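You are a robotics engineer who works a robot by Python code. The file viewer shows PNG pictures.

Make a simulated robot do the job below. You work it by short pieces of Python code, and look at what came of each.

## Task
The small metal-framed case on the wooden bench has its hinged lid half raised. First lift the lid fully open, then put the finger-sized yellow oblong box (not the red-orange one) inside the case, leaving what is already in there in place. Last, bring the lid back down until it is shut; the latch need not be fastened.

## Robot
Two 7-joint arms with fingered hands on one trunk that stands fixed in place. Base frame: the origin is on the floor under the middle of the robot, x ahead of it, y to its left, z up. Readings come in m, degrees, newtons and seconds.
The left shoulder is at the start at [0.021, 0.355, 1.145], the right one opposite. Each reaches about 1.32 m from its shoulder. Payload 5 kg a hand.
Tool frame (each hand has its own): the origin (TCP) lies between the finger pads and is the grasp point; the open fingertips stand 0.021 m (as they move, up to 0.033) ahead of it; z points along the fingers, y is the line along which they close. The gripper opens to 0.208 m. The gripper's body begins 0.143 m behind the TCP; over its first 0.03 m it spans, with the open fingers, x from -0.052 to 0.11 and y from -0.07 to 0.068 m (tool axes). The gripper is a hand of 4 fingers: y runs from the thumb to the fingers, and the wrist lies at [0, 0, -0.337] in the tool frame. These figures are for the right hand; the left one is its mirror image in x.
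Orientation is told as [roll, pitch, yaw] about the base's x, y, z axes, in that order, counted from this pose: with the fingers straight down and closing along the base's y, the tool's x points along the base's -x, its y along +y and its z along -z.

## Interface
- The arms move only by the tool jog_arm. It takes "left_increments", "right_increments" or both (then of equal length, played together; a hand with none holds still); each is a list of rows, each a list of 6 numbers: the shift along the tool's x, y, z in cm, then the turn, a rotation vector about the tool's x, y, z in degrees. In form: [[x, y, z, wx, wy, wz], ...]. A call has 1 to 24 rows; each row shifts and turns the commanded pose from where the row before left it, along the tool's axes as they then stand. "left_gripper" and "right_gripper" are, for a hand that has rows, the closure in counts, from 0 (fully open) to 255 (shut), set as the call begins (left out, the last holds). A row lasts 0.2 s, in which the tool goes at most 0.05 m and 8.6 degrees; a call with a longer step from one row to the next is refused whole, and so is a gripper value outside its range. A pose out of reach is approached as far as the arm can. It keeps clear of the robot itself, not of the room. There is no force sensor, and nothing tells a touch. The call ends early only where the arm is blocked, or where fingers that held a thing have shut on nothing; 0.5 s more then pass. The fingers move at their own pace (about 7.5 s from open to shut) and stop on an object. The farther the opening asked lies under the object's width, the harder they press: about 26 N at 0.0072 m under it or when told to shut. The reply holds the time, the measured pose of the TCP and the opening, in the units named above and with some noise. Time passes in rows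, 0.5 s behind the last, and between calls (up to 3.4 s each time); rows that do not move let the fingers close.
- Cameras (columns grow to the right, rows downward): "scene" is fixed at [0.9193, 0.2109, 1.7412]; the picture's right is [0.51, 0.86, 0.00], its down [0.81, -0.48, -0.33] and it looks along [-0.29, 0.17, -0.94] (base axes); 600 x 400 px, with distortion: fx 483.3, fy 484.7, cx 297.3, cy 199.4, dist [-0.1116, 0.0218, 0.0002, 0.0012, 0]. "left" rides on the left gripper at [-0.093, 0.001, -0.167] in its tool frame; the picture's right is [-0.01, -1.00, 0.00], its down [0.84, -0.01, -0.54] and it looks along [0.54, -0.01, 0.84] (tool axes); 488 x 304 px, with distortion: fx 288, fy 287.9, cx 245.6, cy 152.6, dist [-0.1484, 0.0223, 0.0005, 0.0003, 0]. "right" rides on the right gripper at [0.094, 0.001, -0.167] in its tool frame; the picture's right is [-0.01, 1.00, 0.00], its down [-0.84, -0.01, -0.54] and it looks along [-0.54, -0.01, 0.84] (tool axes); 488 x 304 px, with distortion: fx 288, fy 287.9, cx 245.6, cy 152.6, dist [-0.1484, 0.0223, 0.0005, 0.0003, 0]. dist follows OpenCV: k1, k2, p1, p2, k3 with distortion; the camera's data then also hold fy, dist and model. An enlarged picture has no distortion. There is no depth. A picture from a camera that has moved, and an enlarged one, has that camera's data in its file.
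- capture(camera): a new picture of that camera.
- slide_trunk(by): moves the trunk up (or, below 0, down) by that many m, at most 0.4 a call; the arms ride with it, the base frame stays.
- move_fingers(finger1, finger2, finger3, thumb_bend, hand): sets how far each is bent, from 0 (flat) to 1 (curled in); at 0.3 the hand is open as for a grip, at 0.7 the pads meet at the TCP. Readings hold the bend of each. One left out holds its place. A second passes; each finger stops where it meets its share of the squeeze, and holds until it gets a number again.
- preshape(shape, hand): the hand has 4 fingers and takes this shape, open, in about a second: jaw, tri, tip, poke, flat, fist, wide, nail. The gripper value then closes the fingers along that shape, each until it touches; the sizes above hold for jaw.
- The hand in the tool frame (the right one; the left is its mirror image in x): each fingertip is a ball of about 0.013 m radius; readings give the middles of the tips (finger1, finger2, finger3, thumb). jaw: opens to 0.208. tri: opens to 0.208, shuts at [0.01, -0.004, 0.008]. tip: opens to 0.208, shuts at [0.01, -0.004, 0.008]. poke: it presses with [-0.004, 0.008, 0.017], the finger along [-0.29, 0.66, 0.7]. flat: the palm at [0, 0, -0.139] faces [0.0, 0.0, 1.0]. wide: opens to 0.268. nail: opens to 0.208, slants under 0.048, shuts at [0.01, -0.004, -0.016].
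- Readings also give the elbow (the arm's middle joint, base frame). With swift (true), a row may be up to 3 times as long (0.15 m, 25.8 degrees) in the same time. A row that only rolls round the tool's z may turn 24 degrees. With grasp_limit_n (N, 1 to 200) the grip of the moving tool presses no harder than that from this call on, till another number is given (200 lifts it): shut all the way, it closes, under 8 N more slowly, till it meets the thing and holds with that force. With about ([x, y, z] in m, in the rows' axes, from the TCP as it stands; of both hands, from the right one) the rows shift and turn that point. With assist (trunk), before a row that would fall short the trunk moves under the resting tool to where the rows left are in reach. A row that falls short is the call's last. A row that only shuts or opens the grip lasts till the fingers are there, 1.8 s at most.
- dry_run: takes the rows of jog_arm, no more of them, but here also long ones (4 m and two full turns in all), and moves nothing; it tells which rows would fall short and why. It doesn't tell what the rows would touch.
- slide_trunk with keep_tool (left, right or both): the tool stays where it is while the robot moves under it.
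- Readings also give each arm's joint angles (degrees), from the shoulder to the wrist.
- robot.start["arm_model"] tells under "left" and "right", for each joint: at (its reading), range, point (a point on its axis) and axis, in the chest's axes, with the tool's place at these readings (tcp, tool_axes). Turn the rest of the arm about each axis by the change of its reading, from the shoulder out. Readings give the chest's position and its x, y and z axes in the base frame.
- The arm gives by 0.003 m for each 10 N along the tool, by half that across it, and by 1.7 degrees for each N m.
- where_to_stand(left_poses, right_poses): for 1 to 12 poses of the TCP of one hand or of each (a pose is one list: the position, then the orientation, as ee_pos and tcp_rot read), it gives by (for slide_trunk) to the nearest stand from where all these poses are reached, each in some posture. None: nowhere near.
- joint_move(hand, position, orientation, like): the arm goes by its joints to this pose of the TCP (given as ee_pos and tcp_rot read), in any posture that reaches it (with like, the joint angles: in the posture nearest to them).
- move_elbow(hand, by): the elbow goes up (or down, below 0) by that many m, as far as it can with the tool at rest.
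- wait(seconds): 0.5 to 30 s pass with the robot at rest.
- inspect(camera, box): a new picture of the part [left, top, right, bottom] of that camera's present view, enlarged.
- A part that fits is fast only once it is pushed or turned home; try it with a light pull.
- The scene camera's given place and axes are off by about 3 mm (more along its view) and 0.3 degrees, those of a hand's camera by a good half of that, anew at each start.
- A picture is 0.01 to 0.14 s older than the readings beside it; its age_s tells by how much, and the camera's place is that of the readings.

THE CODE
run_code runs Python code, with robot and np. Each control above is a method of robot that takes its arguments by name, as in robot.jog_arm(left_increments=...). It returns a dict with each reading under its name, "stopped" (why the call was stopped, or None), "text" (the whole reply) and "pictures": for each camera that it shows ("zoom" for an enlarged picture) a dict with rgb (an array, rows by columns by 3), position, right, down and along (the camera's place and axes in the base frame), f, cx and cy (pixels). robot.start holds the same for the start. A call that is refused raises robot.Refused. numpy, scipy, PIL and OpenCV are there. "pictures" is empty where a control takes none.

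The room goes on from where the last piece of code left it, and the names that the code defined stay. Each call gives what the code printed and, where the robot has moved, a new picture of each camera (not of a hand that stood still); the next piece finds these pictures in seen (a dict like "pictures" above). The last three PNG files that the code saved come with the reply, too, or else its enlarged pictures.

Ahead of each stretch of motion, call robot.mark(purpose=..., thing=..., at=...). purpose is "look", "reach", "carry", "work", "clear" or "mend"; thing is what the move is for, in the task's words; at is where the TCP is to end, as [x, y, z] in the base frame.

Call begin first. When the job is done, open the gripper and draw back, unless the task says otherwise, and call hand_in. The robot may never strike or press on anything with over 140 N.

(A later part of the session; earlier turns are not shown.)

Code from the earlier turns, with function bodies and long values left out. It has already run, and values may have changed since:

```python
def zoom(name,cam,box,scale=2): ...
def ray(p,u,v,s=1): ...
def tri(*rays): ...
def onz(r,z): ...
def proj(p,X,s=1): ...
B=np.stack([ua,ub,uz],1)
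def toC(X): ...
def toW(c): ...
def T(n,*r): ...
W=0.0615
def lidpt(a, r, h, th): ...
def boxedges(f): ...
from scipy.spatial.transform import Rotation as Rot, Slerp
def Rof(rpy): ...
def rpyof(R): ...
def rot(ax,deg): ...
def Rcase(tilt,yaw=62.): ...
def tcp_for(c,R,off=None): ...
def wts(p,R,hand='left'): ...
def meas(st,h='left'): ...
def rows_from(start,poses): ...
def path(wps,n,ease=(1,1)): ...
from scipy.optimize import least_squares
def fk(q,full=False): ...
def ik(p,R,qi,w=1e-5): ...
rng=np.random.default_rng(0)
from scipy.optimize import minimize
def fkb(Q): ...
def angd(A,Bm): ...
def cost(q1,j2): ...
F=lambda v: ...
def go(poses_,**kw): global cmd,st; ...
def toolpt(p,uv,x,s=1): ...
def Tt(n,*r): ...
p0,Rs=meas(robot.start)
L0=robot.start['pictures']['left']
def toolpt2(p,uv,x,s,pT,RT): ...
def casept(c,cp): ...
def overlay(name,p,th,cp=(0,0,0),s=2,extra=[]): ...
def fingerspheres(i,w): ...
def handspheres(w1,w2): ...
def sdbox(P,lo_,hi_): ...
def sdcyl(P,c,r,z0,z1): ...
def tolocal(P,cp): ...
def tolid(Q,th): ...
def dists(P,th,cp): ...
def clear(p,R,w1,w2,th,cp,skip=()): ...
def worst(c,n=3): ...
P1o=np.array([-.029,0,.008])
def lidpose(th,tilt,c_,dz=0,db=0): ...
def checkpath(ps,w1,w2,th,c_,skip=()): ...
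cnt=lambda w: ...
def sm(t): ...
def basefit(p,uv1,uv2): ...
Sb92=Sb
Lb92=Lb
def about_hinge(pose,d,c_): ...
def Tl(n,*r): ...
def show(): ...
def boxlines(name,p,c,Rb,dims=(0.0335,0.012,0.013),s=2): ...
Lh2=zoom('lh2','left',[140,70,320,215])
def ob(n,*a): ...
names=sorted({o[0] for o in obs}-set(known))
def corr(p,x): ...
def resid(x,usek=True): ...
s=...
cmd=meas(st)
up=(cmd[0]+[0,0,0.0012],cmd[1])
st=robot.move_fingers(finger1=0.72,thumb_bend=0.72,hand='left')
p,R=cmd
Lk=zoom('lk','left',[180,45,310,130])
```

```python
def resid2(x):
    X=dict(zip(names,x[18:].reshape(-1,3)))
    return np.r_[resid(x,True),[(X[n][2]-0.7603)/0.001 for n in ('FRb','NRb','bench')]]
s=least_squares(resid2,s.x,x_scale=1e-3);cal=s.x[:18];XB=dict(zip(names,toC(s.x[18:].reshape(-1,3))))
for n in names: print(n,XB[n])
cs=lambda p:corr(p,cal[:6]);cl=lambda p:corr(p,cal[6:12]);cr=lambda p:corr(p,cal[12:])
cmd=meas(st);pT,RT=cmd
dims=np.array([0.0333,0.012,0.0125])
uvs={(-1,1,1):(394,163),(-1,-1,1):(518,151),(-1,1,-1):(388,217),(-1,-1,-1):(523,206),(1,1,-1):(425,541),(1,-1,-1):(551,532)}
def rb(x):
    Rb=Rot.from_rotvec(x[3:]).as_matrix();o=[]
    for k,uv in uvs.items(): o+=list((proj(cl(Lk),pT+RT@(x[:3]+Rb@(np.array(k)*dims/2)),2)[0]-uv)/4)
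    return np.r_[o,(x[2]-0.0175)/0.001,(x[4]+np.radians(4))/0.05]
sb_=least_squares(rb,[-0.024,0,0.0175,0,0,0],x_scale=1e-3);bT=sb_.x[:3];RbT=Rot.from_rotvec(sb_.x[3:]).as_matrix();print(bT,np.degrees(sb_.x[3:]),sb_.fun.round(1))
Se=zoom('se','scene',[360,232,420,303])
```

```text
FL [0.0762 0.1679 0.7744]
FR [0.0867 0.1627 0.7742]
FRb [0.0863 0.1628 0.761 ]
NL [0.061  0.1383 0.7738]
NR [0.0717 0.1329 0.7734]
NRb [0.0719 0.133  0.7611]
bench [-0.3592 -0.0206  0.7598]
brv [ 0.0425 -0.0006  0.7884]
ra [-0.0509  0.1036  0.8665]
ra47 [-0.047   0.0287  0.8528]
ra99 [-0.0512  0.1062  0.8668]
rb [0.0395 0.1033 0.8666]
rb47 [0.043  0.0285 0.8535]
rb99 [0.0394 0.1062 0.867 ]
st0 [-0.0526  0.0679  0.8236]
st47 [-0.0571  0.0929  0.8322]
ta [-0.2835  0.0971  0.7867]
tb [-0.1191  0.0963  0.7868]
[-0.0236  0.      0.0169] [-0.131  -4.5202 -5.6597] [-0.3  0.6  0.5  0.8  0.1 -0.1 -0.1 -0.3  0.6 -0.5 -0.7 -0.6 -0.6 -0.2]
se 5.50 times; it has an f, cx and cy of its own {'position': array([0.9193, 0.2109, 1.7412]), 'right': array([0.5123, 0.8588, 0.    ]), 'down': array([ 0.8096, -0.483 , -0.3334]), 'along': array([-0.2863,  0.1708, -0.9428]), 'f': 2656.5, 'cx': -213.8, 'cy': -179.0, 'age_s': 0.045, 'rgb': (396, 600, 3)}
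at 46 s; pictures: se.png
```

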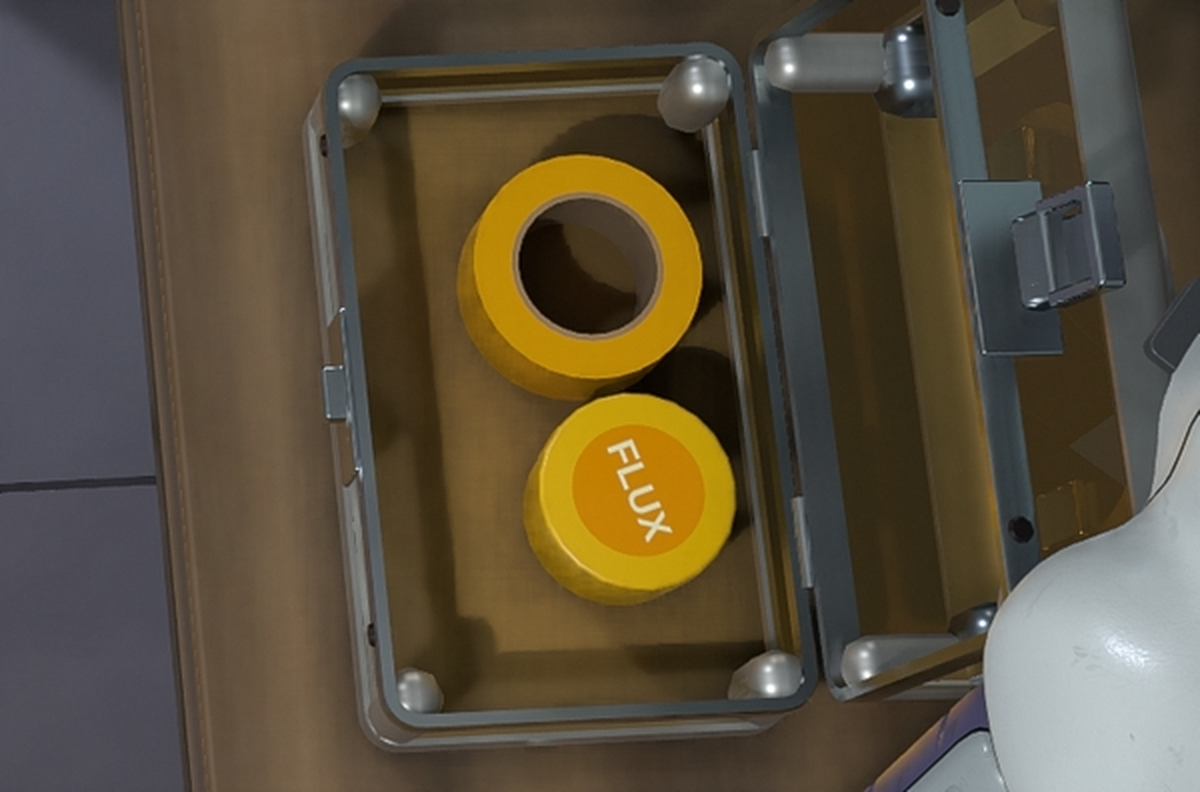

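```python
zb=0.760;hz=0.792;Sec=cs(Se)
g=lambda uv,z:toC(onz(ray(Sec,*uv,2),z))
print('front outer',g((328,120),hz),g((382,670),hz),'inner',g((338,160),hz),g((389,640),hz))
print('sides',g((500,51),hz),g((550,721),hz),'back',g((744,130),hz),g((811,630),hz),'hinge',g((760,195),hz),g((803,540),hz))
print('bottom front',g((304,140),zb+.003),g((358,690),zb+.003),'side',g((550,745),zb+.003))
for z in (0.782,0.785,0.788):
    print(z,'tape',np.mean([g(uv,z) for uv in [(474,266),(583,155),(701,266),(593,378)]],0),'tin',np.mean([g(uv,z) for uv in [(540,490),(632,393),(736,490),(644,588)]],0))
print('tape bottom',g((457,292),0.763),g((575,400),0.763),'tin bottom',g((523,515),0.763),g((625,605),0.763))
T('flux',ray(cs(Sb92),588,496,2),ray(cl(Lb92),531,327,2));T('tape',ray(cs(Sb92),545,312,2),ray(cl(Lb92),415,328,2))
T('tape h',ray(Sec,588,266,2),ray(cl(Lh2),520,397,2))
T('post',ray(Sec,420,690,2),ray(cl(Lh2),807,355,2))
```

```text
front outer [-0.0545  0.0081  0.792 ] [0.046  0.0077 0.792 ] inner [-0.0469  0.0092  0.792 ] [0.0408 0.0095 0.792 ]
sides [-0.066   0.0411  0.792 ] [0.0564 0.0365 0.792 ] back [-0.0488  0.0842  0.792 ] [0.0428 0.0847 0.792 ] hinge [-0.0365  0.0856  0.792 ] [0.0268 0.0854 0.792 ]
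bottom front [-0.0581  0.0078  0.763 ] [0.0452 0.0076 0.763 ] side [0.0569 0.0416 0.763 ]
0.782 tape [-0.0271  0.0547  0.782 ] tin [0.0146 0.059  0.782 ]
0.785 tape [-0.0264  0.0541  0.785 ] tin [0.0151 0.0584 0.785 ]
0.788 tape [-0.0258  0.0535  0.788 ] tin [0.0157 0.0578 0.788 ]
tape bottom [-0.0275  0.0336  0.763 ] [-0.006   0.0534  0.763 ] tin bottom [0.0148 0.0413 0.763 ] [0.0323 0.0582 0.763 ]
flux [0.0155 0.0586 0.7885] [0.0007, 0.0007]
tape [-0.0264  0.0549  0.7845] [0.0004, 0.0004]
tape h [-0.0262  0.0543  0.7824] [0.0008, 0.0008]
post [0.0505 0.0143 0.7896] [0.001, 0.001]
at 46 s; pictures: none, as the robot has not moved
```

```python
cp=(-0.0048,0.0078,-0.1);hb=0.0777;D=0.0768
TAPE=[np.array([-0.022,0.0467]),0.021,0.7845];TIN=[np.array([0.0198,0.0509]),0.0178,0.7855]
_hs=handspheres
from functools import lru_cache
@lru_cache(None)
def handspheres(w1,w2):
    P,r=_hs(w1,w2);y1=w1/2+.013;y2=w2/2+.013;N=[]
    for dx in(-.005,.005):
        k=min(1,w1/0.15)
        N+=[[-.029+dx,y1-.005+.012*k,.0205],[-.029+dx,-y1-.004-.006*k,.021-.003*k],[.029+dx,y2+.009,.0185],[.029+dx,-y2-.009,.0185]]
    return np.vstack([P,N]),np.r_[r,[.0025]*8]
gx=np.array([[i,j,k] for i in np.linspace(-1,1,9) for j in(-1,0,1) for k in(-1,1)])*dims/2
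def boxpts(p,R): return toC(p+(bT+gx@RbT.T)@R.T)
def boxclear(p,R,th=100,fall=True):
    P=boxpts(p,R).copy()
    if fall: P[:,2]=0.778
    return {k:round(float(v.min()),4) for k,v in dists(P,th,cp).items()}
def mk(x):
    R=Rof([x[5],-x[4],x[3]]);return toW(np.array(x[:3])/1000)-R@bT,R
def cons(x,mh,mb):
    p,R=mk(x);o=[]
    for w in (0.008,0.018):
        P,r=handspheres(w,.208);d=dists(toC(p+P@R.T),100,cp);o+=[(v-r).min()-(mh if k in('tape','tin','base') else 0.007) for k,v in d.items()]
    P=boxpts(p,R).copy();o.append(P[:,2].min()-0.7645);P[:,2]=0.778;d=dists(P,100,cp);o+=[d[k].min()-mb for k in('base','tape','tin')]
    return np.array(o)*1000
def objf(x): return 0.5*x[2]+500*boxpts(*mk(x))[:,2].min()
for mh,mb in ((0.0015,0.002),):
    out=[]
    for k in range(24):
        x0=[rng.uniform(-10,30),27,790,rng.uniform(0,150),rng.uniform(0,20),0]
        r=minimize(objf,x0,method='SLSQP',bounds=[(-45,45),(15,45),(768,800),(-30,160),(-20,35),(-20,20)],constraints=dict(type='ineq',fun=cons,args=(mh,mb)),options=dict(maxiter=80,eps=0.02))
        if cons(r.x,mh,mb).min()>-0.2: out.append((r.fun,r.x))
    out.sort(key=lambda t:t[0])
    for f,x in out[:20]: print(round(f,1),x.round(1),'lowest',boxpts(*mk(x))[:,2].min().round(4))
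```

```text
788.2 [ 45.   33.7 795.3  55.4  26.5   0.7] lowest 0.7811
788.8 [ 43.4  30.8 796.4  49.   33.1   3.2] lowest 0.7812
789.1 [  6.6  30.4 796.1 100.9  25.9   0. ] lowest 0.7821
789.1 [ 11.3  28.8 796.1 108.4  25.9   0. ] lowest 0.7821
789.1 [  8.   31.  796.1 109.6  25.9   0. ] lowest 0.7821
789.1 [  4.9  29.2 796.1 108.1  25.9   0. ] lowest 0.7821
791.4 [  7.7  26.6 799.3 117.9  35.   -2.5] lowest 0.7835
791.4 [ 28.3  26.3 799.3 121.5  35.   -2.5] lowest 0.7835
791.6 [ 35.6  31.1 796.   43.8   2.1 -10.4] lowest 0.7872
791.7 [ 21.5  26.6 797.9 118.4  17.4   4.6] lowest 0.7855
at 46 s; pictures: none, as the robot has not moved
```

```python
from scipy.optimize import differential_evolution
def cons2(x,mh=0.0015,mb=0.0015):
    p,R=mk(x);o={}
    Pa,ra=handspheres(.008,.208);Pb,rb_=handspheres(.017,.208);Pq=boxpts(p,R);low=Pq[:,2].min();Pq[:,2]=0.778
    P=np.vstack([toC(p+np.vstack([Pa,Pb])@R.T),Pq]);r=np.r_[ra,rb_];d=dists(P,100,cp);n=len(r)
    for k,v in d.items(): o[k]=(v[:n]-r).min()-(mh if k in('tape','tin','base') else 0.004)
    for k in('base','tape','tin'): o['box_'+k]=d[k][n:].min()-mb
    Q=tolocal(Pq,cp);o['box_in']=min(Q[:,1].min()-0.0035,W-.0035-np.abs(Q[:,0]).max())-mb
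    return o,low
def pen(x):
    o,low=cons2(x);return 0.5*x[2]+500*low+10000*sum(max(0,-v) for v in o.values())
for bnd in ([(-10,25),(20,40),(770,802),(60,150),(-10,35),(-15,15)],[(15,50),(20,50),(770,802),(-30,80),(-10,35),(-15,15)]):
    r=differential_evolution(pen,bnd,popsize=10,maxiter=90,tol=1e-5,seed=1,polish=False)
    o,low=cons2(r.x);print(r.fun,r.x.round(1),low,[(k,round(v*1000,1)) for k,v in worst(o,8)])
```

```text
788.7165910311912 [ 13.   30.5 796.1 116.2  29.3   0. ] 0.7813579500623873 [('base', np.float64(0.0)), ('bench', np.float64(0.0)), ('box_tin', np.float64(0.1)), ('tin', np.float64(3.4)), ('box_base', np.float64(3.8)), ('box_in', np.float64(3.8)), ('box_tape', np.float64(6.6)), ('lid', np.float64(15.6))]
787.9400080402386 [ 45.   32.7 794.9  56.4  25.3  -1.2] 0.780932449383653 [('bench', np.float64(0.0)), ('box_base', np.float64(0.0)), ('box_in', np.float64(0.0)), ('base', np.float64(0.1)), ('tin', np.float64(5.7)), ('box_tin', np.float64(6.2)), ('tape', np.float64(16.8)), ('lid', np.float64(33.7))]
at 46 s; pictures: none, as the robot has not moved
```

```python
_d=dists
def dists(P,th,cp):
    d=_d(P,th,cp);Q=tolocal(P,cp);t=.003
    d['base']=np.min([sdbox(Q,[-W,0,zb],[W,t,hz]),sdbox(Q,[-W,D-t,zb],[W,D,hz]),sdbox(Q,[-W,0,zb],[-W+t,D,hz]),sdbox(Q,[W-t,0,zb],[W,D,hz]),
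        sdcyl(Q,np.array([W-.006,.006]),.006,zb,hz-.002),sdcyl(Q,np.array([-W+.006,.006]),.006,zb,hz-.002)],0)
    return d
best=[]
for bnd in ([(-10,25),(20,40),(770,802),(60,150),(-10,35),(-15,15)],[(15,50),(20,50),(770,802),(-30,80),(-10,35),(-15,15)]):
    r=differential_evolution(pen,bnd,popsize=12,maxiter=120,tol=1e-5,seed=2,polish=False);best.append(r.x)
    o,low=cons2(r.x);print(r.fun,r.x.round(1),low,[(k,round(float(v*1000),1)) for k,v in worst(o,8)])
for x in ([2,28,790,92,10,0],[4,29,792,95,18,0]):
    o,low=cons2(x);print(x,low,[(k,round(float(v*1000),1)) for k,v in worst(o,8)])
    p,R=mk(x);print(toC(p+np.array([[-.029,.017,.008],[-.029,-.017,.008]])@R.T))
```

```text
786.5576968699177 [  6.2  30.1 793.3  96.7  23.7   1. ] 0.7797885312948977 [('box_tape', -0.0), ('base', 0.0), ('box_in', 0.1), ('tin', 0.1), ('box_tin', 0.1), ('bench', 0.3), ('box_base', 0.6), ('tape', 8.1)]
788.3078381689072 [ 43.7  44.7 795.4  49.7  26.1  -1. ] 0.7812287047216656 [('base', 0.0), ('box_in', 0.0), ('bench', 0.1), ('box_base', 0.5), ('tin', 2.6), ('box_tin', 4.1), ('tape', 15.0), ('lid', 19.8)]
[2, 28, 790, 92, 10, 0] 0.7796769453226235 [('box_in', -2.7), ('tin', -2.6), ('box_base', -2.2), ('base', -2.1), ('box_tape', -1.8), ('tape', 2.6), ('box_tin', 3.1), ('bench', 11.9)]
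[[-0.0146  0.0228  0.7997]
 [ 0.0149  0.0398  0.7997]]
[4, 29, 792, 95, 18, 0] 0.7796823189885705 [('box_in', -1.4), ('base', -1.2), ('tin', -1.1), ('box_tape', -1.1), ('box_base', -0.9), ('box_tin', 1.9), ('tape', 5.5), ('bench', 6.2)]
[[-0.0115  0.0218  0.8021]
 [ 0.017   0.0403  0.8021]]
at 46 s; pictures: none, as the robot has not moved
```

```python
def pen(x):
    o,low=cons2(x,0.0015,0.003);return 0.7*x[2]+300*low+10000*sum(max(0,-v) for v in o.values())
r=differential_evolution(pen,[(0,20),(22,36),(785,800),(90,125),(5,19),(-8,8)],popsize=12,maxiter=90,tol=1e-6,seed=3,polish=False);xp=r.x
o,low=cons2(xp,0,0);print(xp.round(1),low,[(k,round(float(v*1000),1)) for k,v in worst(o,10)])
def bp(c,yaw,tilt,roll=0): return mk([c[0]*1000,c[1]*1000,c[2]*1000,yaw,tilt,roll])
c0=toC(cmd[0]+cmd[1]@bT);print(c0,rpyof(cmd[1]))
xh=xp+[0,0,22,0,0,0]
wp=[cmd,bp([0.085,0.153,0.85],20,-2),bp([0.092,0.132,0.900],28,0),bp([0.078,0.075,0.905],50,6),bp([0.040,0.036,0.875],80,13),bp([xh[0]/1000+.004,xh[1]/1000,0.835],xh[3]-3,xh[4]-.5,xh[5]),mk(xh)]
ps=path(wp,24);fine=path(wp,100)
print(checkpath(fine,.008,.208,100,cp));print('box',min((min(boxclear(*q,fall=False).values()),i) for i,q in enumerate(fine)))
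print([min(clear(*q,.008,.208,100,cp).values()) for q in ps])
rows=np.array(rows_from(cmd,ps));print(np.linalg.norm(rows[:,:3],axis=1).round(1),np.linalg.norm(rows[:,3:],axis=1).round(1))
print(robot.dry_run(left_increments=rows.tolist())['text'])
```

```text
[  7.3  30.3 794.1 106.5  18.9   2.6] 0.7816072531356145 [('base', 1.5), ('tin', 1.5), ('bench', 2.0), ('box_tin', 3.0), ('box_tape', 3.0), ('box_in', 3.1), ('box_base', 3.6), ('lid', 9.7), ('tape', 11.5), ('handle', 51.9)]
[0.074  0.1539 0.7875] [ 0.1  3.7 20. ]
[('hasp', (0.0183, 39)), ('bench', (0.0205, 0)), ('base', (0.0218, 98)), ('lid', (0.0219, 98)), ('tin', (0.0236, 99))]
box (0.0135, 99)
[0.023, 0.0282, 0.0289, 0.027, 0.0264, 0.0259, 0.0315, 0.0337, 0.0225, 0.0184, 0.0282, 0.0342, 0.0362, 0.0403, 0.0464, 0.0444, 0.0423, 0.0401, 0.038, 0.0345, 0.0302, 0.0263, 0.0232, 0.0218]
[0.3 0.8 1.2 1.5 1.7 1.9 2.2 1.9 1.2 1.6 1.8 1.7 1.3 1.5 1.6 1.5 1.2 1.2
 1.2 1.1 1.  0.8 0.5 0.2] [0.1 0.2 0.3 0.4 0.5 0.7 2.4 3.6 3.9 5.3 6.2 6.6 6.7 7.3 7.7 7.7 7.5 8.
 7.  4.8 2.5 1.4 0.6 0.2]
every row is in reach
left fingertips at the last pose, as now bent (base frame): [[0.828, 0.442, 0.83], [0.75, 0.36, 0.814], [0.973, 0.43, 0.803], [0.86, 0.452, 0.827]]
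at 46 s; pictures: scene
```

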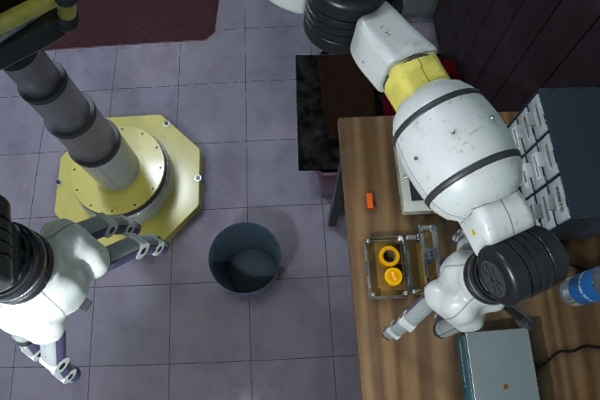

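```python
xp=np.array([7.3,30.3,794.0,106.5,16,1.5]);xh=xp+[0,0,20,0,0,0]
wp=[cmd,bp([0.085,0.153,0.85],20,-2),bp([0.092,0.132,0.906],28,1),bp([0.078,0.075,0.910],52,6),bp([0.040,0.036,0.875],82,12),bp([xh[0]/1000+.004,xh[1]/1000,0.835],xh[3]-3,xh[4]-.5,xh[5]),mk(xh)]
ps=path(wp,24);ck=checkpath(path(wp,100),.008,.208,100,cp);print(ck)
rows=np.array(rows_from(cmd,ps));print(np.linalg.norm(rows[:,3:],axis=1).max())
assert ck[0][1][0]>0.018 and robot.dry_run(left_increments=rows.tolist())['text'].startswith('every')
robot.mark(purpose='carry',thing='yellow oblong box',at=F(mk(xp)[0]))
go(ps)
def circ(c,r,z,n=24): 
    P=[np.array([c[0]+r*np.cos(t),c[1]+r*np.sin(t),z]) for t in np.linspace(0,2*np.pi,n+1)];return list(zip(P[:-1],P[1:]))
def extras(p,R): return circ(*TAPE)+circ(*TIN)+boxedges(lambda i,j,k:tolocal(toC(p+R@(bT+RbT@((np.array([i,j,k])-.5)*dims))),cp)[0])
Lm=zoom('lm','left',[130,0,350,150]);overlay('lm',cl(Lm),100,cp,extra=extras(*meas(st)))
Rm=zoom('rm','right',[350,220,420,290]);overlay('rm',cr(Rm),100,cp,extra=extras(*meas(st)))
```

```text
[('lid', (0.0196, 98)), ('base', (0.0197, 99)), ('bench', (0.0205, 0)), ('hasp', (0.0213, 41)), ('tin', (0.0218, 99))]
7.626965316828119
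stopped None | t 51.4 | err mm [ 0.7 -0.   2.5] deg [-0.14 -0.14  0.1 ] | width 0.0189
q [88.5, 29.4, -87.4, 64.5, -100.9, 104.2, 50.7] bend [0.68, 0.3, 0.3, 0.68] chest [0.0005, -0.0004, 1.1546]
tips tool [[-0.0286, 0.019, 0.0072], [0.0287, 0.1172, 0.0075], [0.0289, -0.117, 0.0084], [-0.0288, -0.0149, 0.0079]]
tips case [[-0.0068, 0.0186, 0.8275], [-0.0375, -0.0901, 0.8141], [0.128, 0.0755, 0.8073], [0.0169, 0.0428, 0.8261]]
lm 1.91 times; it has an f, cx and cy of its own {'position': array([0.8438, 0.4613, 1.0103]), 'right': array([ 0.9518,  0.3058, -0.0227]), 'down': array([ 0.299 , -0.9091,  0.2899]), 'along': array([ 0.068 , -0.2827, -0.9568]), 'f': 548.8, 'cx': 256.2, 'cy': 313.2, 'age_s': 0.048, 'rgb': (308, 488, 3)}
rm 3.74 times; it has an f, cx and cy of its own {'position': array([ 0.5881, -0.0424,  1.1644]), 'right': array([-0.4503,  0.8929,  0.0001]), 'down': array([0.7522, 0.3793, 0.5389]), 'along': array([ 0.4812,  0.2427, -0.8424]), 'f': 1077.3, 'cx': -317.3, 'cy': -259.5, 'age_s': 0.021, 'rgb': (308, 488, 3)}
at 51 s; pictures: scene, left, lm.png, rm.png
```

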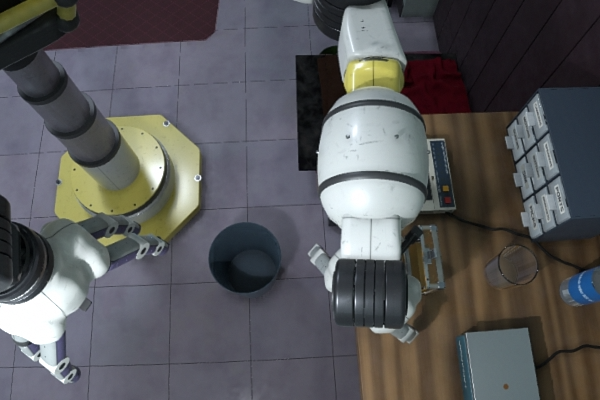

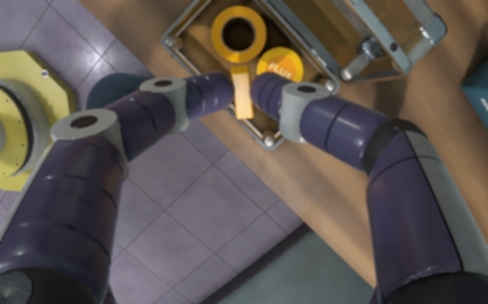

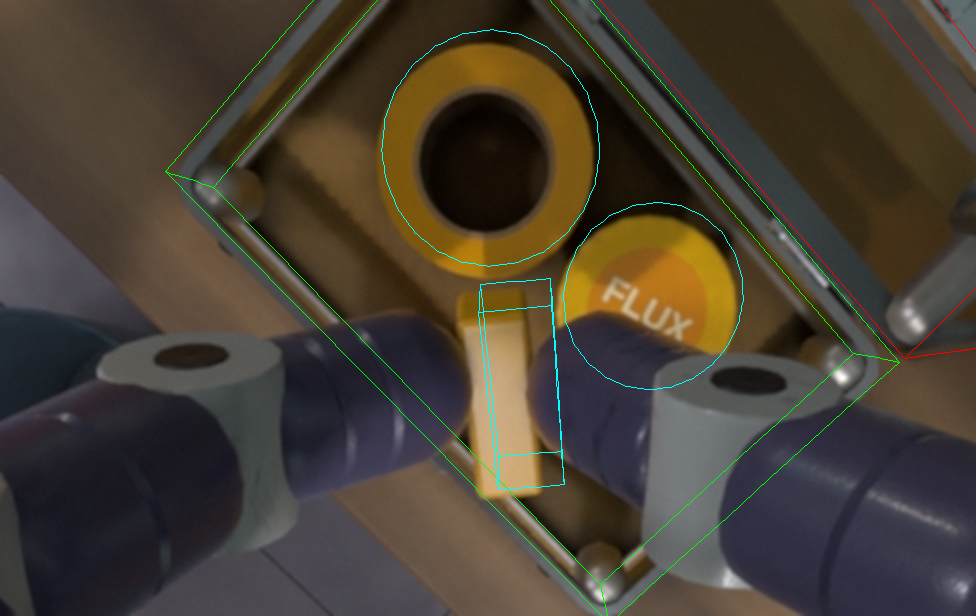

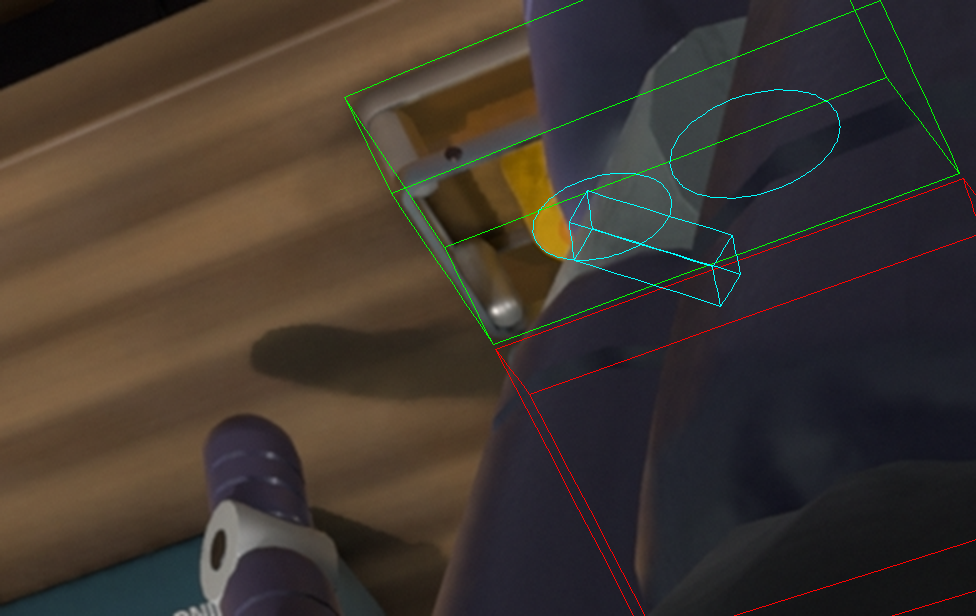

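```python
A0=np.stack([L0['right'],L0['down'],L0['along']],1);Rm_=Rs.T@A0;pm_=Rs.T@(L0['position']-p0);print(pm_,Rm_.T)
def tcp_from(p):
    A=np.stack([p['right'],p['down'],p['along']],1);R=Rot.from_matrix(A@Rm_.T).as_matrix();return p['position']-R@pm_,R
pT,RT=tcp_from(Lk);sb_=least_squares(rb,[-0.024,0,0.0175,0,0,0],x_scale=1e-3);bT=sb_.x[:3];RbT=Rot.from_rotvec(sb_.x[3:]).as_matrix();print('box in hand',bT,np.degrees(sb_.x[3:]))
print('st',toC(meas(st)[0]),'cam',toC(tcp_from(Lm)[0]),'seen',toC(tcp_from(seen['left'])[0]),'cmd',toC(cmd[0]))
Lm=zoom('lm','left',[150,0,340,150]);print(toC(tcp_from(Lm)[0]));overlay('lm',cl(Lm),100,cp,extra=extras(*tcp_from(Lm)))
```

```text
[-0.0929 -0.0015 -0.1652] [[-0.0136 -0.9999  0.0026]
 [ 0.8431 -0.0129 -0.5376]
 [ 0.5376 -0.0051  0.8432]]
box in hand [-0.0238 -0.      0.017 ] [-0.3479 -4.7181 -5.6328]
st [0.0275 0.0111 0.8262] cam [0.026  0.0071 0.8263] seen [0.026  0.0071 0.8263] cmd [0.0268 0.0112 0.8237]
lm 1.92 times; it has an f, cx and cy of its own {'position': array([0.8438, 0.4613, 1.0103]), 'right': array([ 0.9518,  0.3058, -0.0227]), 'down': array([ 0.299 , -0.9091,  0.2899]), 'along': array([ 0.068 , -0.2827, -0.9568]), 'f': 553.8, 'cx': 245.3, 'cy': 313.2, 'age_s': 0.048, 'rgb': (308, 488, 3)}
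[0.026  0.0071 0.8263]
at 51 s; pictures: lm.png
```

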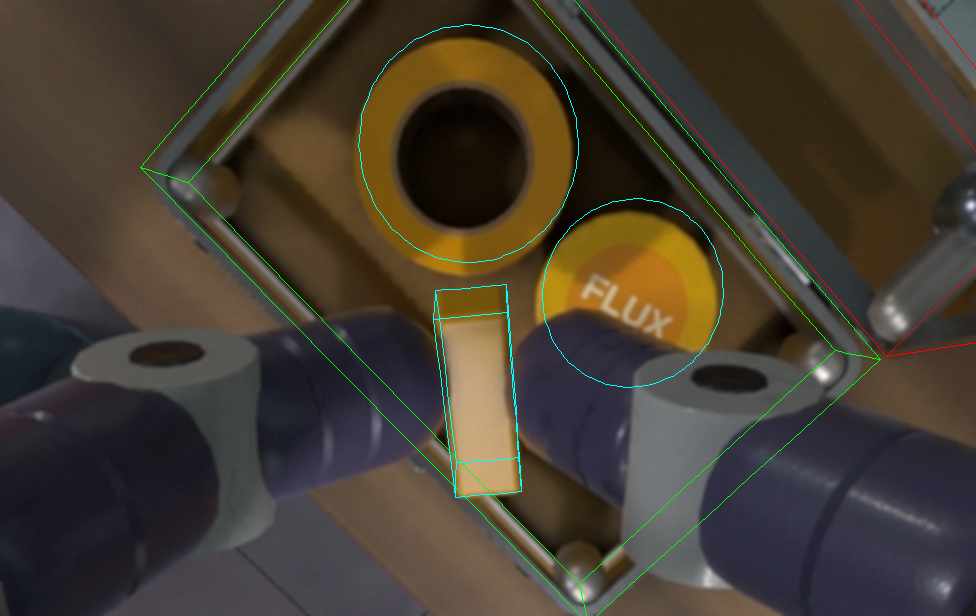

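```python
MP=[(g((588,266),0.784),(464,157)),(g((638,490),0.785),(626,305)),(g((324,146),0.7885),(200,243)),(g((372,634),0.7885),(524,568)),(g((803,541),hz),(779,249)),(g((420,690),0.789),(581,585)),(g((355,97),0.789),(190,188)),(g((778,674),0.789),(832,366))]
def rp(t): return np.concatenate([proj(cl(Lm),toW(X-t),2)[0]-uv for X,uv in MP])
s3=least_squares(rp,[0,0,0.],x_scale=1e-3,loss='soft_l1',f_scale=2);print(s3.x,s3.fun.round(1))
pT,RT=tcp_from(Lm);cur=(pT+B@s3.x,RT);print(toC(cur[0]),toC(meas(st)[0]),rpyof(RT),rpyof(meas(st)[1]))
print('box centre',toC(cur[0]+RT@bT))
o,low=cons2(xp,0,0);print(xp.round(1),low,[(k,round(float(v*1000),1)) for k,v in worst(o,10)])
```

```text
[-0.0007  0.0019 -0.0011] [-0.6  1.2  1.2  1.   1.2  1.1 -0.9  3.1  1.3  0.3  2.6 -2.6 -1.8 -5.1
 -6.3 -2.1]
[0.0253 0.009  0.8252] [0.0275 0.0111 0.8262] [  1.4211 -15.6417 106.6374] [  1.5 -15.8 106.6]
box centre [0.0058 0.0283 0.8152]
[  7.3  30.3 794.  106.5  16.    1.5] 0.7822451585522866 [('base', 1.1), ('tin', 1.8), ('box_tin', 3.1), ('box_tape', 3.1), ('box_in', 3.1), ('box_base', 3.6), ('bench', 7.0), ('lid', 7.2), ('tape', 11.1), ('handle', 49.8)]
at 51 s; pictures: none, as the robot has not moved
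```

```python
cmd=cur
go(path([cmd,mk(xp+[0.3,0,0,0,0,0])],7))
Lm=zoom('lm','left',[150,0,340,150]);print(toC(tcp_from(Lm)[0]),toC(meas(st)[0]));overlay('lm',cl(Lm),100,cp,extra=extras(*tcp_from(Lm)))
Rm=zoom('rm','right',[350,220,420,290]);overlay('rm',cr(Rm),100,cp,extra=extras(*tcp_from(Lm)))
```

```text
stopped None | t 53.1 | err mm [1.9 2.3 1.6] deg [-0.14 -0.14  0.1 ] | width 0.0189
q [87.3, 29.1, -87.8, 63.7, -101.4, 102.8, 50.3] bend [0.68, 0.3, 0.3, 0.68] chest [0.0005, -0.0005, 1.1546]
tips tool [[-0.0286, 0.019, 0.0072], [0.0287, 0.1172, 0.0075], [0.0289, -0.117, 0.0084], [-0.0288, -0.0149, 0.0079]]
tips case [[-0.0052, 0.0207, 0.8067], [-0.0359, -0.088, 0.7933], [0.1296, 0.0776, 0.7865], [0.0185, 0.0449, 0.8053]]
lm 1.92 times; it has an f, cx and cy of its own {'position': array([0.8477, 0.4641, 0.9892]), 'right': array([ 0.9517,  0.3061, -0.0221]), 'down': array([ 0.2993, -0.9097,  0.2878]), 'along': array([ 0.0681, -0.2805, -0.9574]), 'f': 553.8, 'cx': 245.3, 'cy': 313.2, 'age_s': 0.022, 'rgb': (308, 488, 3)}
[0.0279 0.0118 0.8051] [0.0291 0.0132 0.8054]
rm 3.74 times; it has an f, cx and cy of its own {'position': array([ 0.5881, -0.0424,  1.1644]), 'right': array([-0.4504,  0.8928,  0.0001]), 'down': array([0.7522, 0.3793, 0.5389]), 'along': array([ 0.4811,  0.2428, -0.8424]), 'f': 1077.3, 'cx': -317.3, 'cy': -259.5, 'age_s': 0.029, 'rgb': (308, 488, 3)}
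at 53 s; pictures: scene, left, lm.png, rm.png
```

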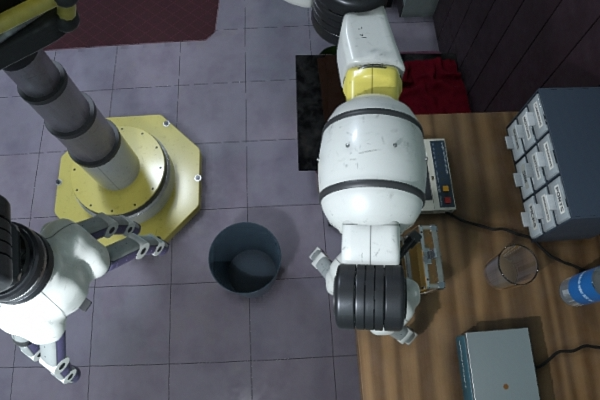

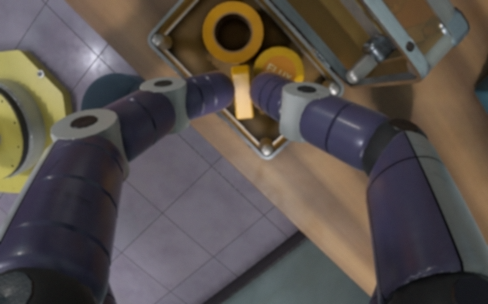

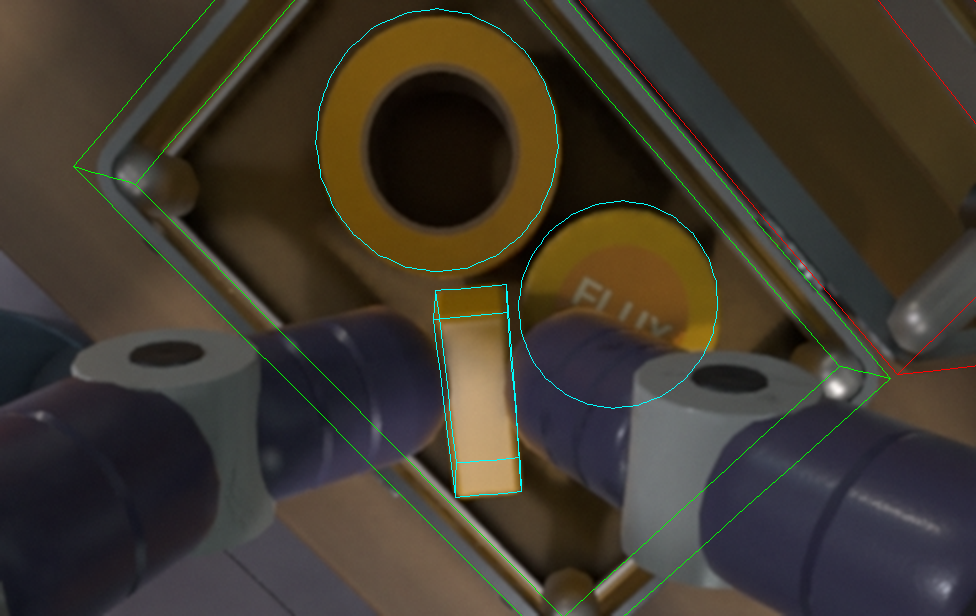

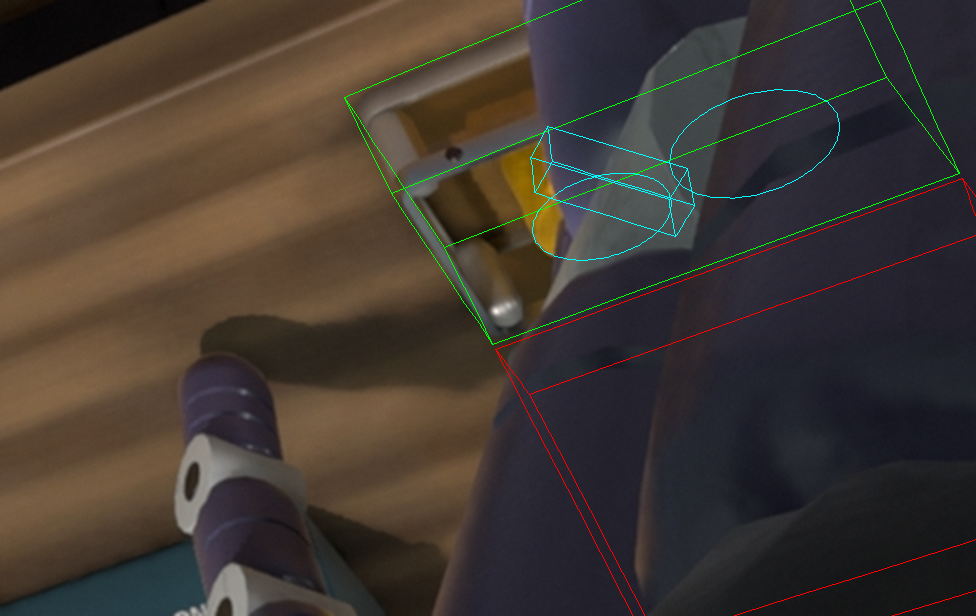

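```python
robot.mark(purpose='clear',thing='yellow oblong box',at=F(cmd[0]+[0,0,0.05]))
st=robot.move_fingers(finger1=0.658,thumb_bend=0.662,hand='left');show()
Lm=zoom('lm','left',[150,0,340,150])
Rm=zoom('rm','right',[350,220,420,290])
```

```text
stopped None t 54.2 width 0.0331 bend [0.65, 0.3, 0.3, 0.66]
tips tool [[-0.0295, 0.0255, 0.0085], [0.0287, 0.1172, 0.0075], [0.0289, -0.117, 0.0084], [-0.0303, -0.0233, 0.0075]]
tips case [[-0.0105, 0.0169, 0.8061], [-0.0359, -0.0878, 0.7929], [0.1295, 0.0778, 0.7861], [0.0236, 0.0518, 0.8061]]
lm 1.92 times; it has an f, cx and cy of its own {'position': array([0.8474, 0.4615, 0.9893]), 'right': array([ 0.9522,  0.3049, -0.0206]), 'down': array([ 0.2985, -0.9135,  0.2767]), 'along': array([ 0.0656, -0.2696, -0.9608]), 'f': 553.8, 'cx': 245.3, 'cy': 313.2, 'age_s': 0.017, 'rgb': (308, 488, 3)}
rm 3.74 times; it has an f, cx and cy of its own {'position': array([ 0.5882, -0.0424,  1.1643]), 'right': array([-0.4503,  0.8929,  0.0002]), 'down': array([0.7522, 0.3793, 0.5389]), 'along': array([ 0.4811,  0.2428, -0.8424]), 'f': 1077.3, 'cx': -317.3, 'cy': -259.5, 'age_s': 0.024, 'rgb': (308, 488, 3)}
at 54 s; pictures: scene, left, lm.png, rm.png
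```

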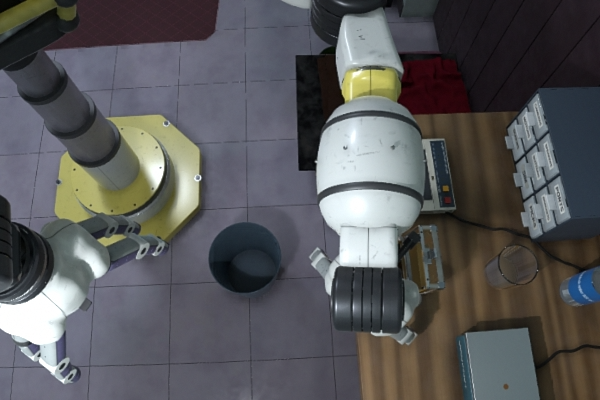

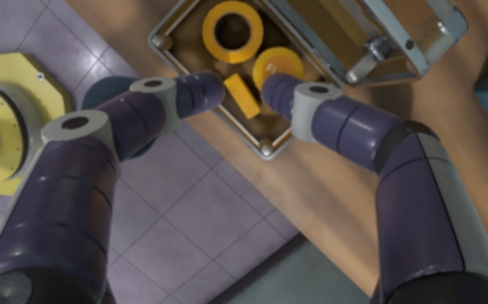

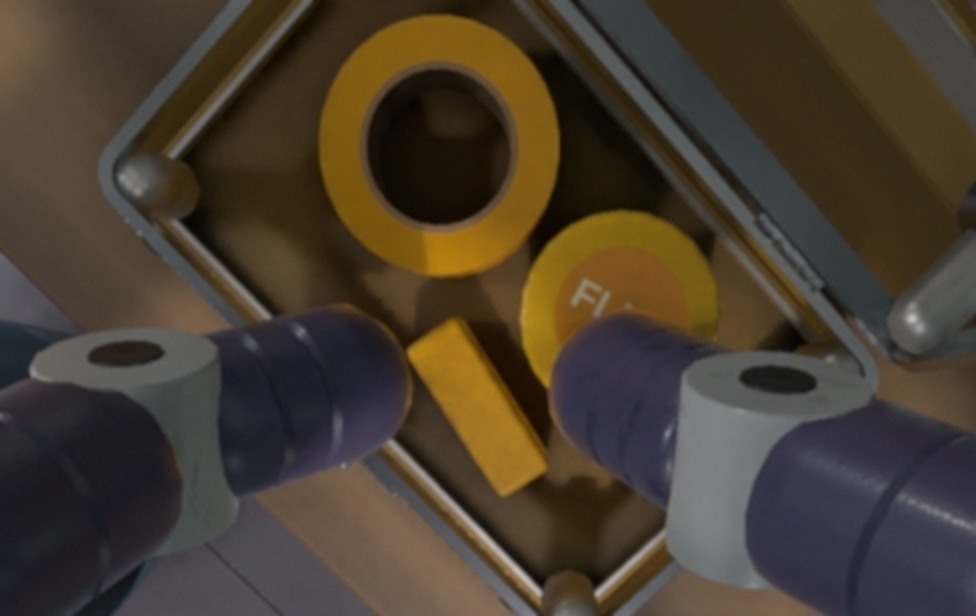

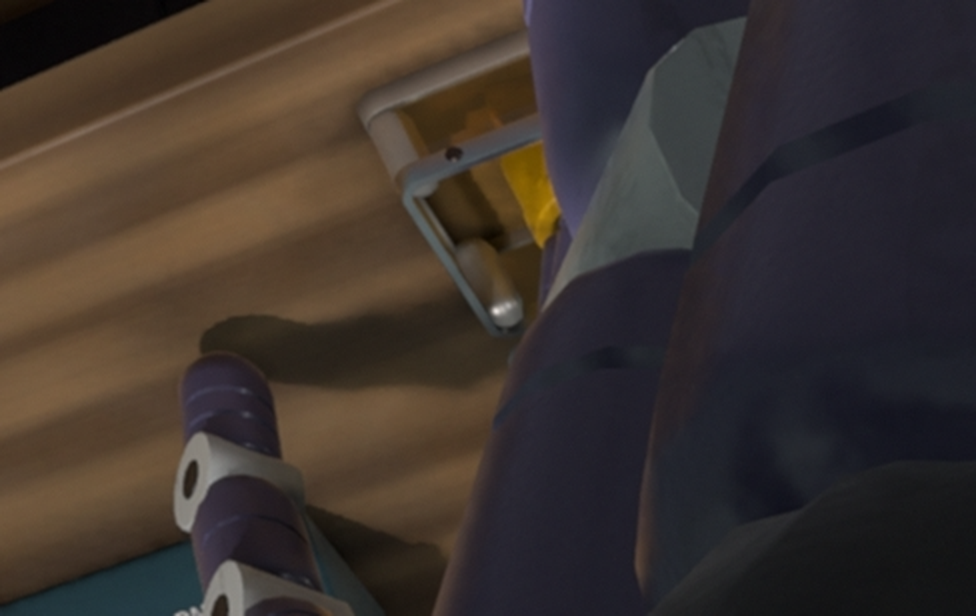

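```python
HR,HH=0.061,0.019
cmd=meas(st);c0=toC(cmd[0]+cmd[1]@P1o)
def pp_(c,yaw,tilt): R=Rof([0,-tilt,yaw]);return tcp_for(c,R,P1o),R
allp=path([cmd,pp_(c0+[0,-0.001,0.018],101,14),pp_([-0.001,0.034,0.845],72,6),pp_([-0.0048,0.045,0.852],63,-3),pp_([-0.0048,0.058,0.853],62,-11)],18)
k=next(i for i,q in enumerate(allp) if rpyof(q[1])[2]<76)+1;print(k)
c1=checkpath(allp[:k],.023,.208,100,cp);print(c1,[min(clear(*q,.023,.208,100,cp).values()) for q in allp[:k]])
cks=[checkpath(allp[k-1:],w1,w2,100,cp)[0] for w1 in (.023,.06,.1,.146,.2) for w2 in (.023,.1,.146,.208)];print(min(cks,key=lambda t:t[1]))
rows=np.array(rows_from(cmd,allp));print(np.linalg.norm(rows[:,3:],axis=1).max())
assert min(c[1][0] for c in cks)>0.01 and robot.dry_run(left_increments=rows.tolist())['text'].startswith('every')
robot.mark(purpose='reach',thing='hinged lid of the case',at=F(lidpose(100,-20,cp)[0]))
go(allp[:k])
go(allp[k:],left_gripper=cnt(0.150),grasp_limit_n=200)
Ln=zoom('ln','left',[80,0,420,200]);overlay('ln',cl(Ln),100,cp)
```

```text
10
[('base', (0.0041, 0)), ('tin', (0.0052, 0)), ('lid', (0.012, 0)), ('bench', (0.0143, 0)), ('tape', (0.0145, 0))] [0.0041, 0.0074, 0.0122, 0.0176, 0.0223, 0.0263, 0.0299, 0.0331, 0.036, 0.039]
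('lid', (0.0223, 8))
5.164977759931025
stopped None | t 56.7 | err mm [ 0.2 -0.5 -1.3] deg [-0.19 -0.12 -0.28] | width 0.034
q [88.5, 40.1, -84.2, 79.6, -98.4, 97.0, 22.4] bend [0.65, 0.3, 0.3, 0.66] chest [0.0007, -0.0005, 1.1546]
tips tool [[-0.0295, 0.0255, 0.0085], [0.0287, 0.1172, 0.0075], [0.0289, -0.117, 0.0084], [-0.0303, -0.0233, 0.0075]]
tips case [[-0.025, 0.0289, 0.8417], [-0.1032, -0.0463, 0.8359], [0.1262, 0.0007, 0.835], [0.0227, 0.0394, 0.8428]]
stopped None | t 58.8 | err mm [-0.5 -0.8 -1.3] deg [-0.3  -0.1  -0.18] | width 0.1455
q [87.2, 41.7, -78.1, 66.5, -84.7, 98.8, -2.3] bend [0.41, 0.41, 0.41, 0.42] chest [0.0007, -0.0002, 1.1473]
tips tool [[-0.0295, 0.0886, 0.0094], [0.0291, 0.0878, 0.0087], [0.029, -0.088, 0.0082], [-0.0284, -0.0876, 0.0089]]
tips case [[-0.0938, 0.0576, 0.85], [-0.0932, 0.0003, 0.8621], [0.0826, -0.0001, 0.8629], [0.0824, 0.0561, 0.851]]
ln 1.29 times; it has an f, cx and cy of its own {'position': array([0.8912, 0.5611, 1.0095]), 'right': array([ 0.8881, -0.4597, -0.0026]), 'down': array([-0.3299, -0.6411,  0.6929]), 'along': array([-0.3202, -0.6145, -0.721 ]), 'f': 370.7, 'cx': 237.0, 'cy': 231.5, 'age_s': 0.045, 'rgb': (308, 488, 3)}
at 59 s; pictures: scene, left, ln.png
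```

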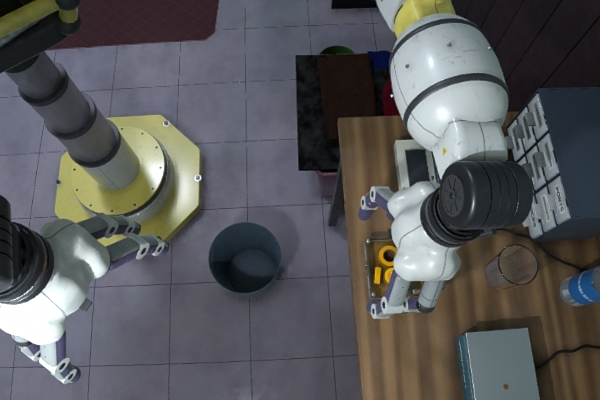

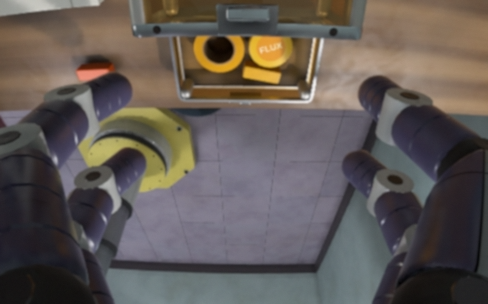

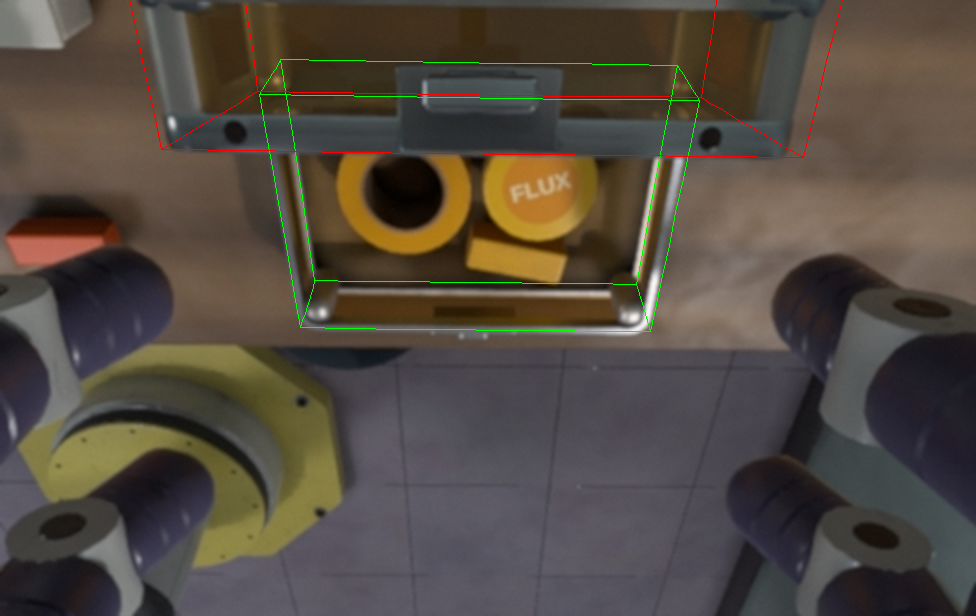

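```python
cmd=meas(st);cp=(-0.0055,0.0078,0.0)
ps=path([cmd,lidpose(100,-20,cp)],8);ck=checkpath(ps,.148,.148,100,cp);print(ck)
assert ck[0][1][0]>0.007 and robot.dry_run(left_increments=rows_from(cmd,ps))['text'].startswith('every')
go(ps)
go([cmd]*2,left_gripper=cnt(0.111),grasp_limit_n=4)
Ln=zoom('ln','left',[80,0,420,200]);overlay('ln',cl(Ln),100,cp)
Sn=zoom('sn','scene',[345,222,445,308]);overlay('sn',cs(Sn),100,cp)
```

```text
[('lid', (0.0124, 4)), ('handle', (0.0355, 7)), ('tester', (0.0461, 7)), ('base', (0.0504, 3)), ('hasp', (0.0642, 4))]
stopped None | t 60.6 | err mm [ 0.4 -0.8 -0.5] deg [-0.1  -0.19 -0.13] | width 0.1455
q [87.1, 37.3, -76.3, 46.2, -80.6, 103.1, -16.8] bend [0.41, 0.41, 0.41, 0.42] chest [0.0007, -0.0003, 1.1473]
tips tool [[-0.0295, 0.0886, 0.0094], [0.0291, 0.0878, 0.0087], [0.029, -0.088, 0.0082], [-0.0284, -0.0876, 0.0089]]
tips case [[-0.0936, 0.1142, 0.8464], [-0.093, 0.0594, 0.8672], [0.0828, 0.0592, 0.8683], [0.0826, 0.1129, 0.8479]]
stopped None | t 62.2 | err mm [ 0.5 -0.7 -0.6] deg [ 0.4  -0.28  0.  ] | width 0.1137
q [87.2, 37.4, -76.4, 46.4, -80.8, 102.9, -16.6] bend [0.49, 0.51, 0.51, 0.46] chest [0.0007, -0.0003, 1.1473]
tips tool [[-0.0286, 0.069, 0.0084], [0.0291, 0.0637, 0.0089], [0.0289, -0.0604, 0.0082], [-0.0284, -0.0749, 0.0085]]
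tips case [[-0.0739, 0.1137, 0.8478], [-0.0687, 0.0591, 0.8667], [0.0554, 0.0596, 0.8679], [0.07, 0.1134, 0.8484]]
ln 1.29 times; it has an f, cx and cy of its own {'position': array([0.9292, 0.6313, 0.9902]), 'right': array([ 0.8883, -0.4591, -0.0035]), 'down': array([-0.2778, -0.5436,  0.7921]), 'along': array([-0.3656, -0.7027, -0.6105]), 'f': 370.7, 'cx': 237.0, 'cy': 231.5, 'age_s': 0.045, 'rgb': (308, 488, 3)}
sn 4.53 times; it has an f, cx and cy of its own {'position': array([0.9193, 0.2109, 1.7412]), 'right': array([0.5123, 0.8588, 0.    ]), 'down': array([ 0.8096, -0.483 , -0.3334]), 'along': array([-0.2863,  0.1708, -0.9428]), 'f': 2190.6, 'cx': -148.0, 'cy': -102.5, 'age_s': 0.017, 'rgb': (396, 600, 3)}
at 62 s; pictures: scene, left, ln.png, sn.png
```

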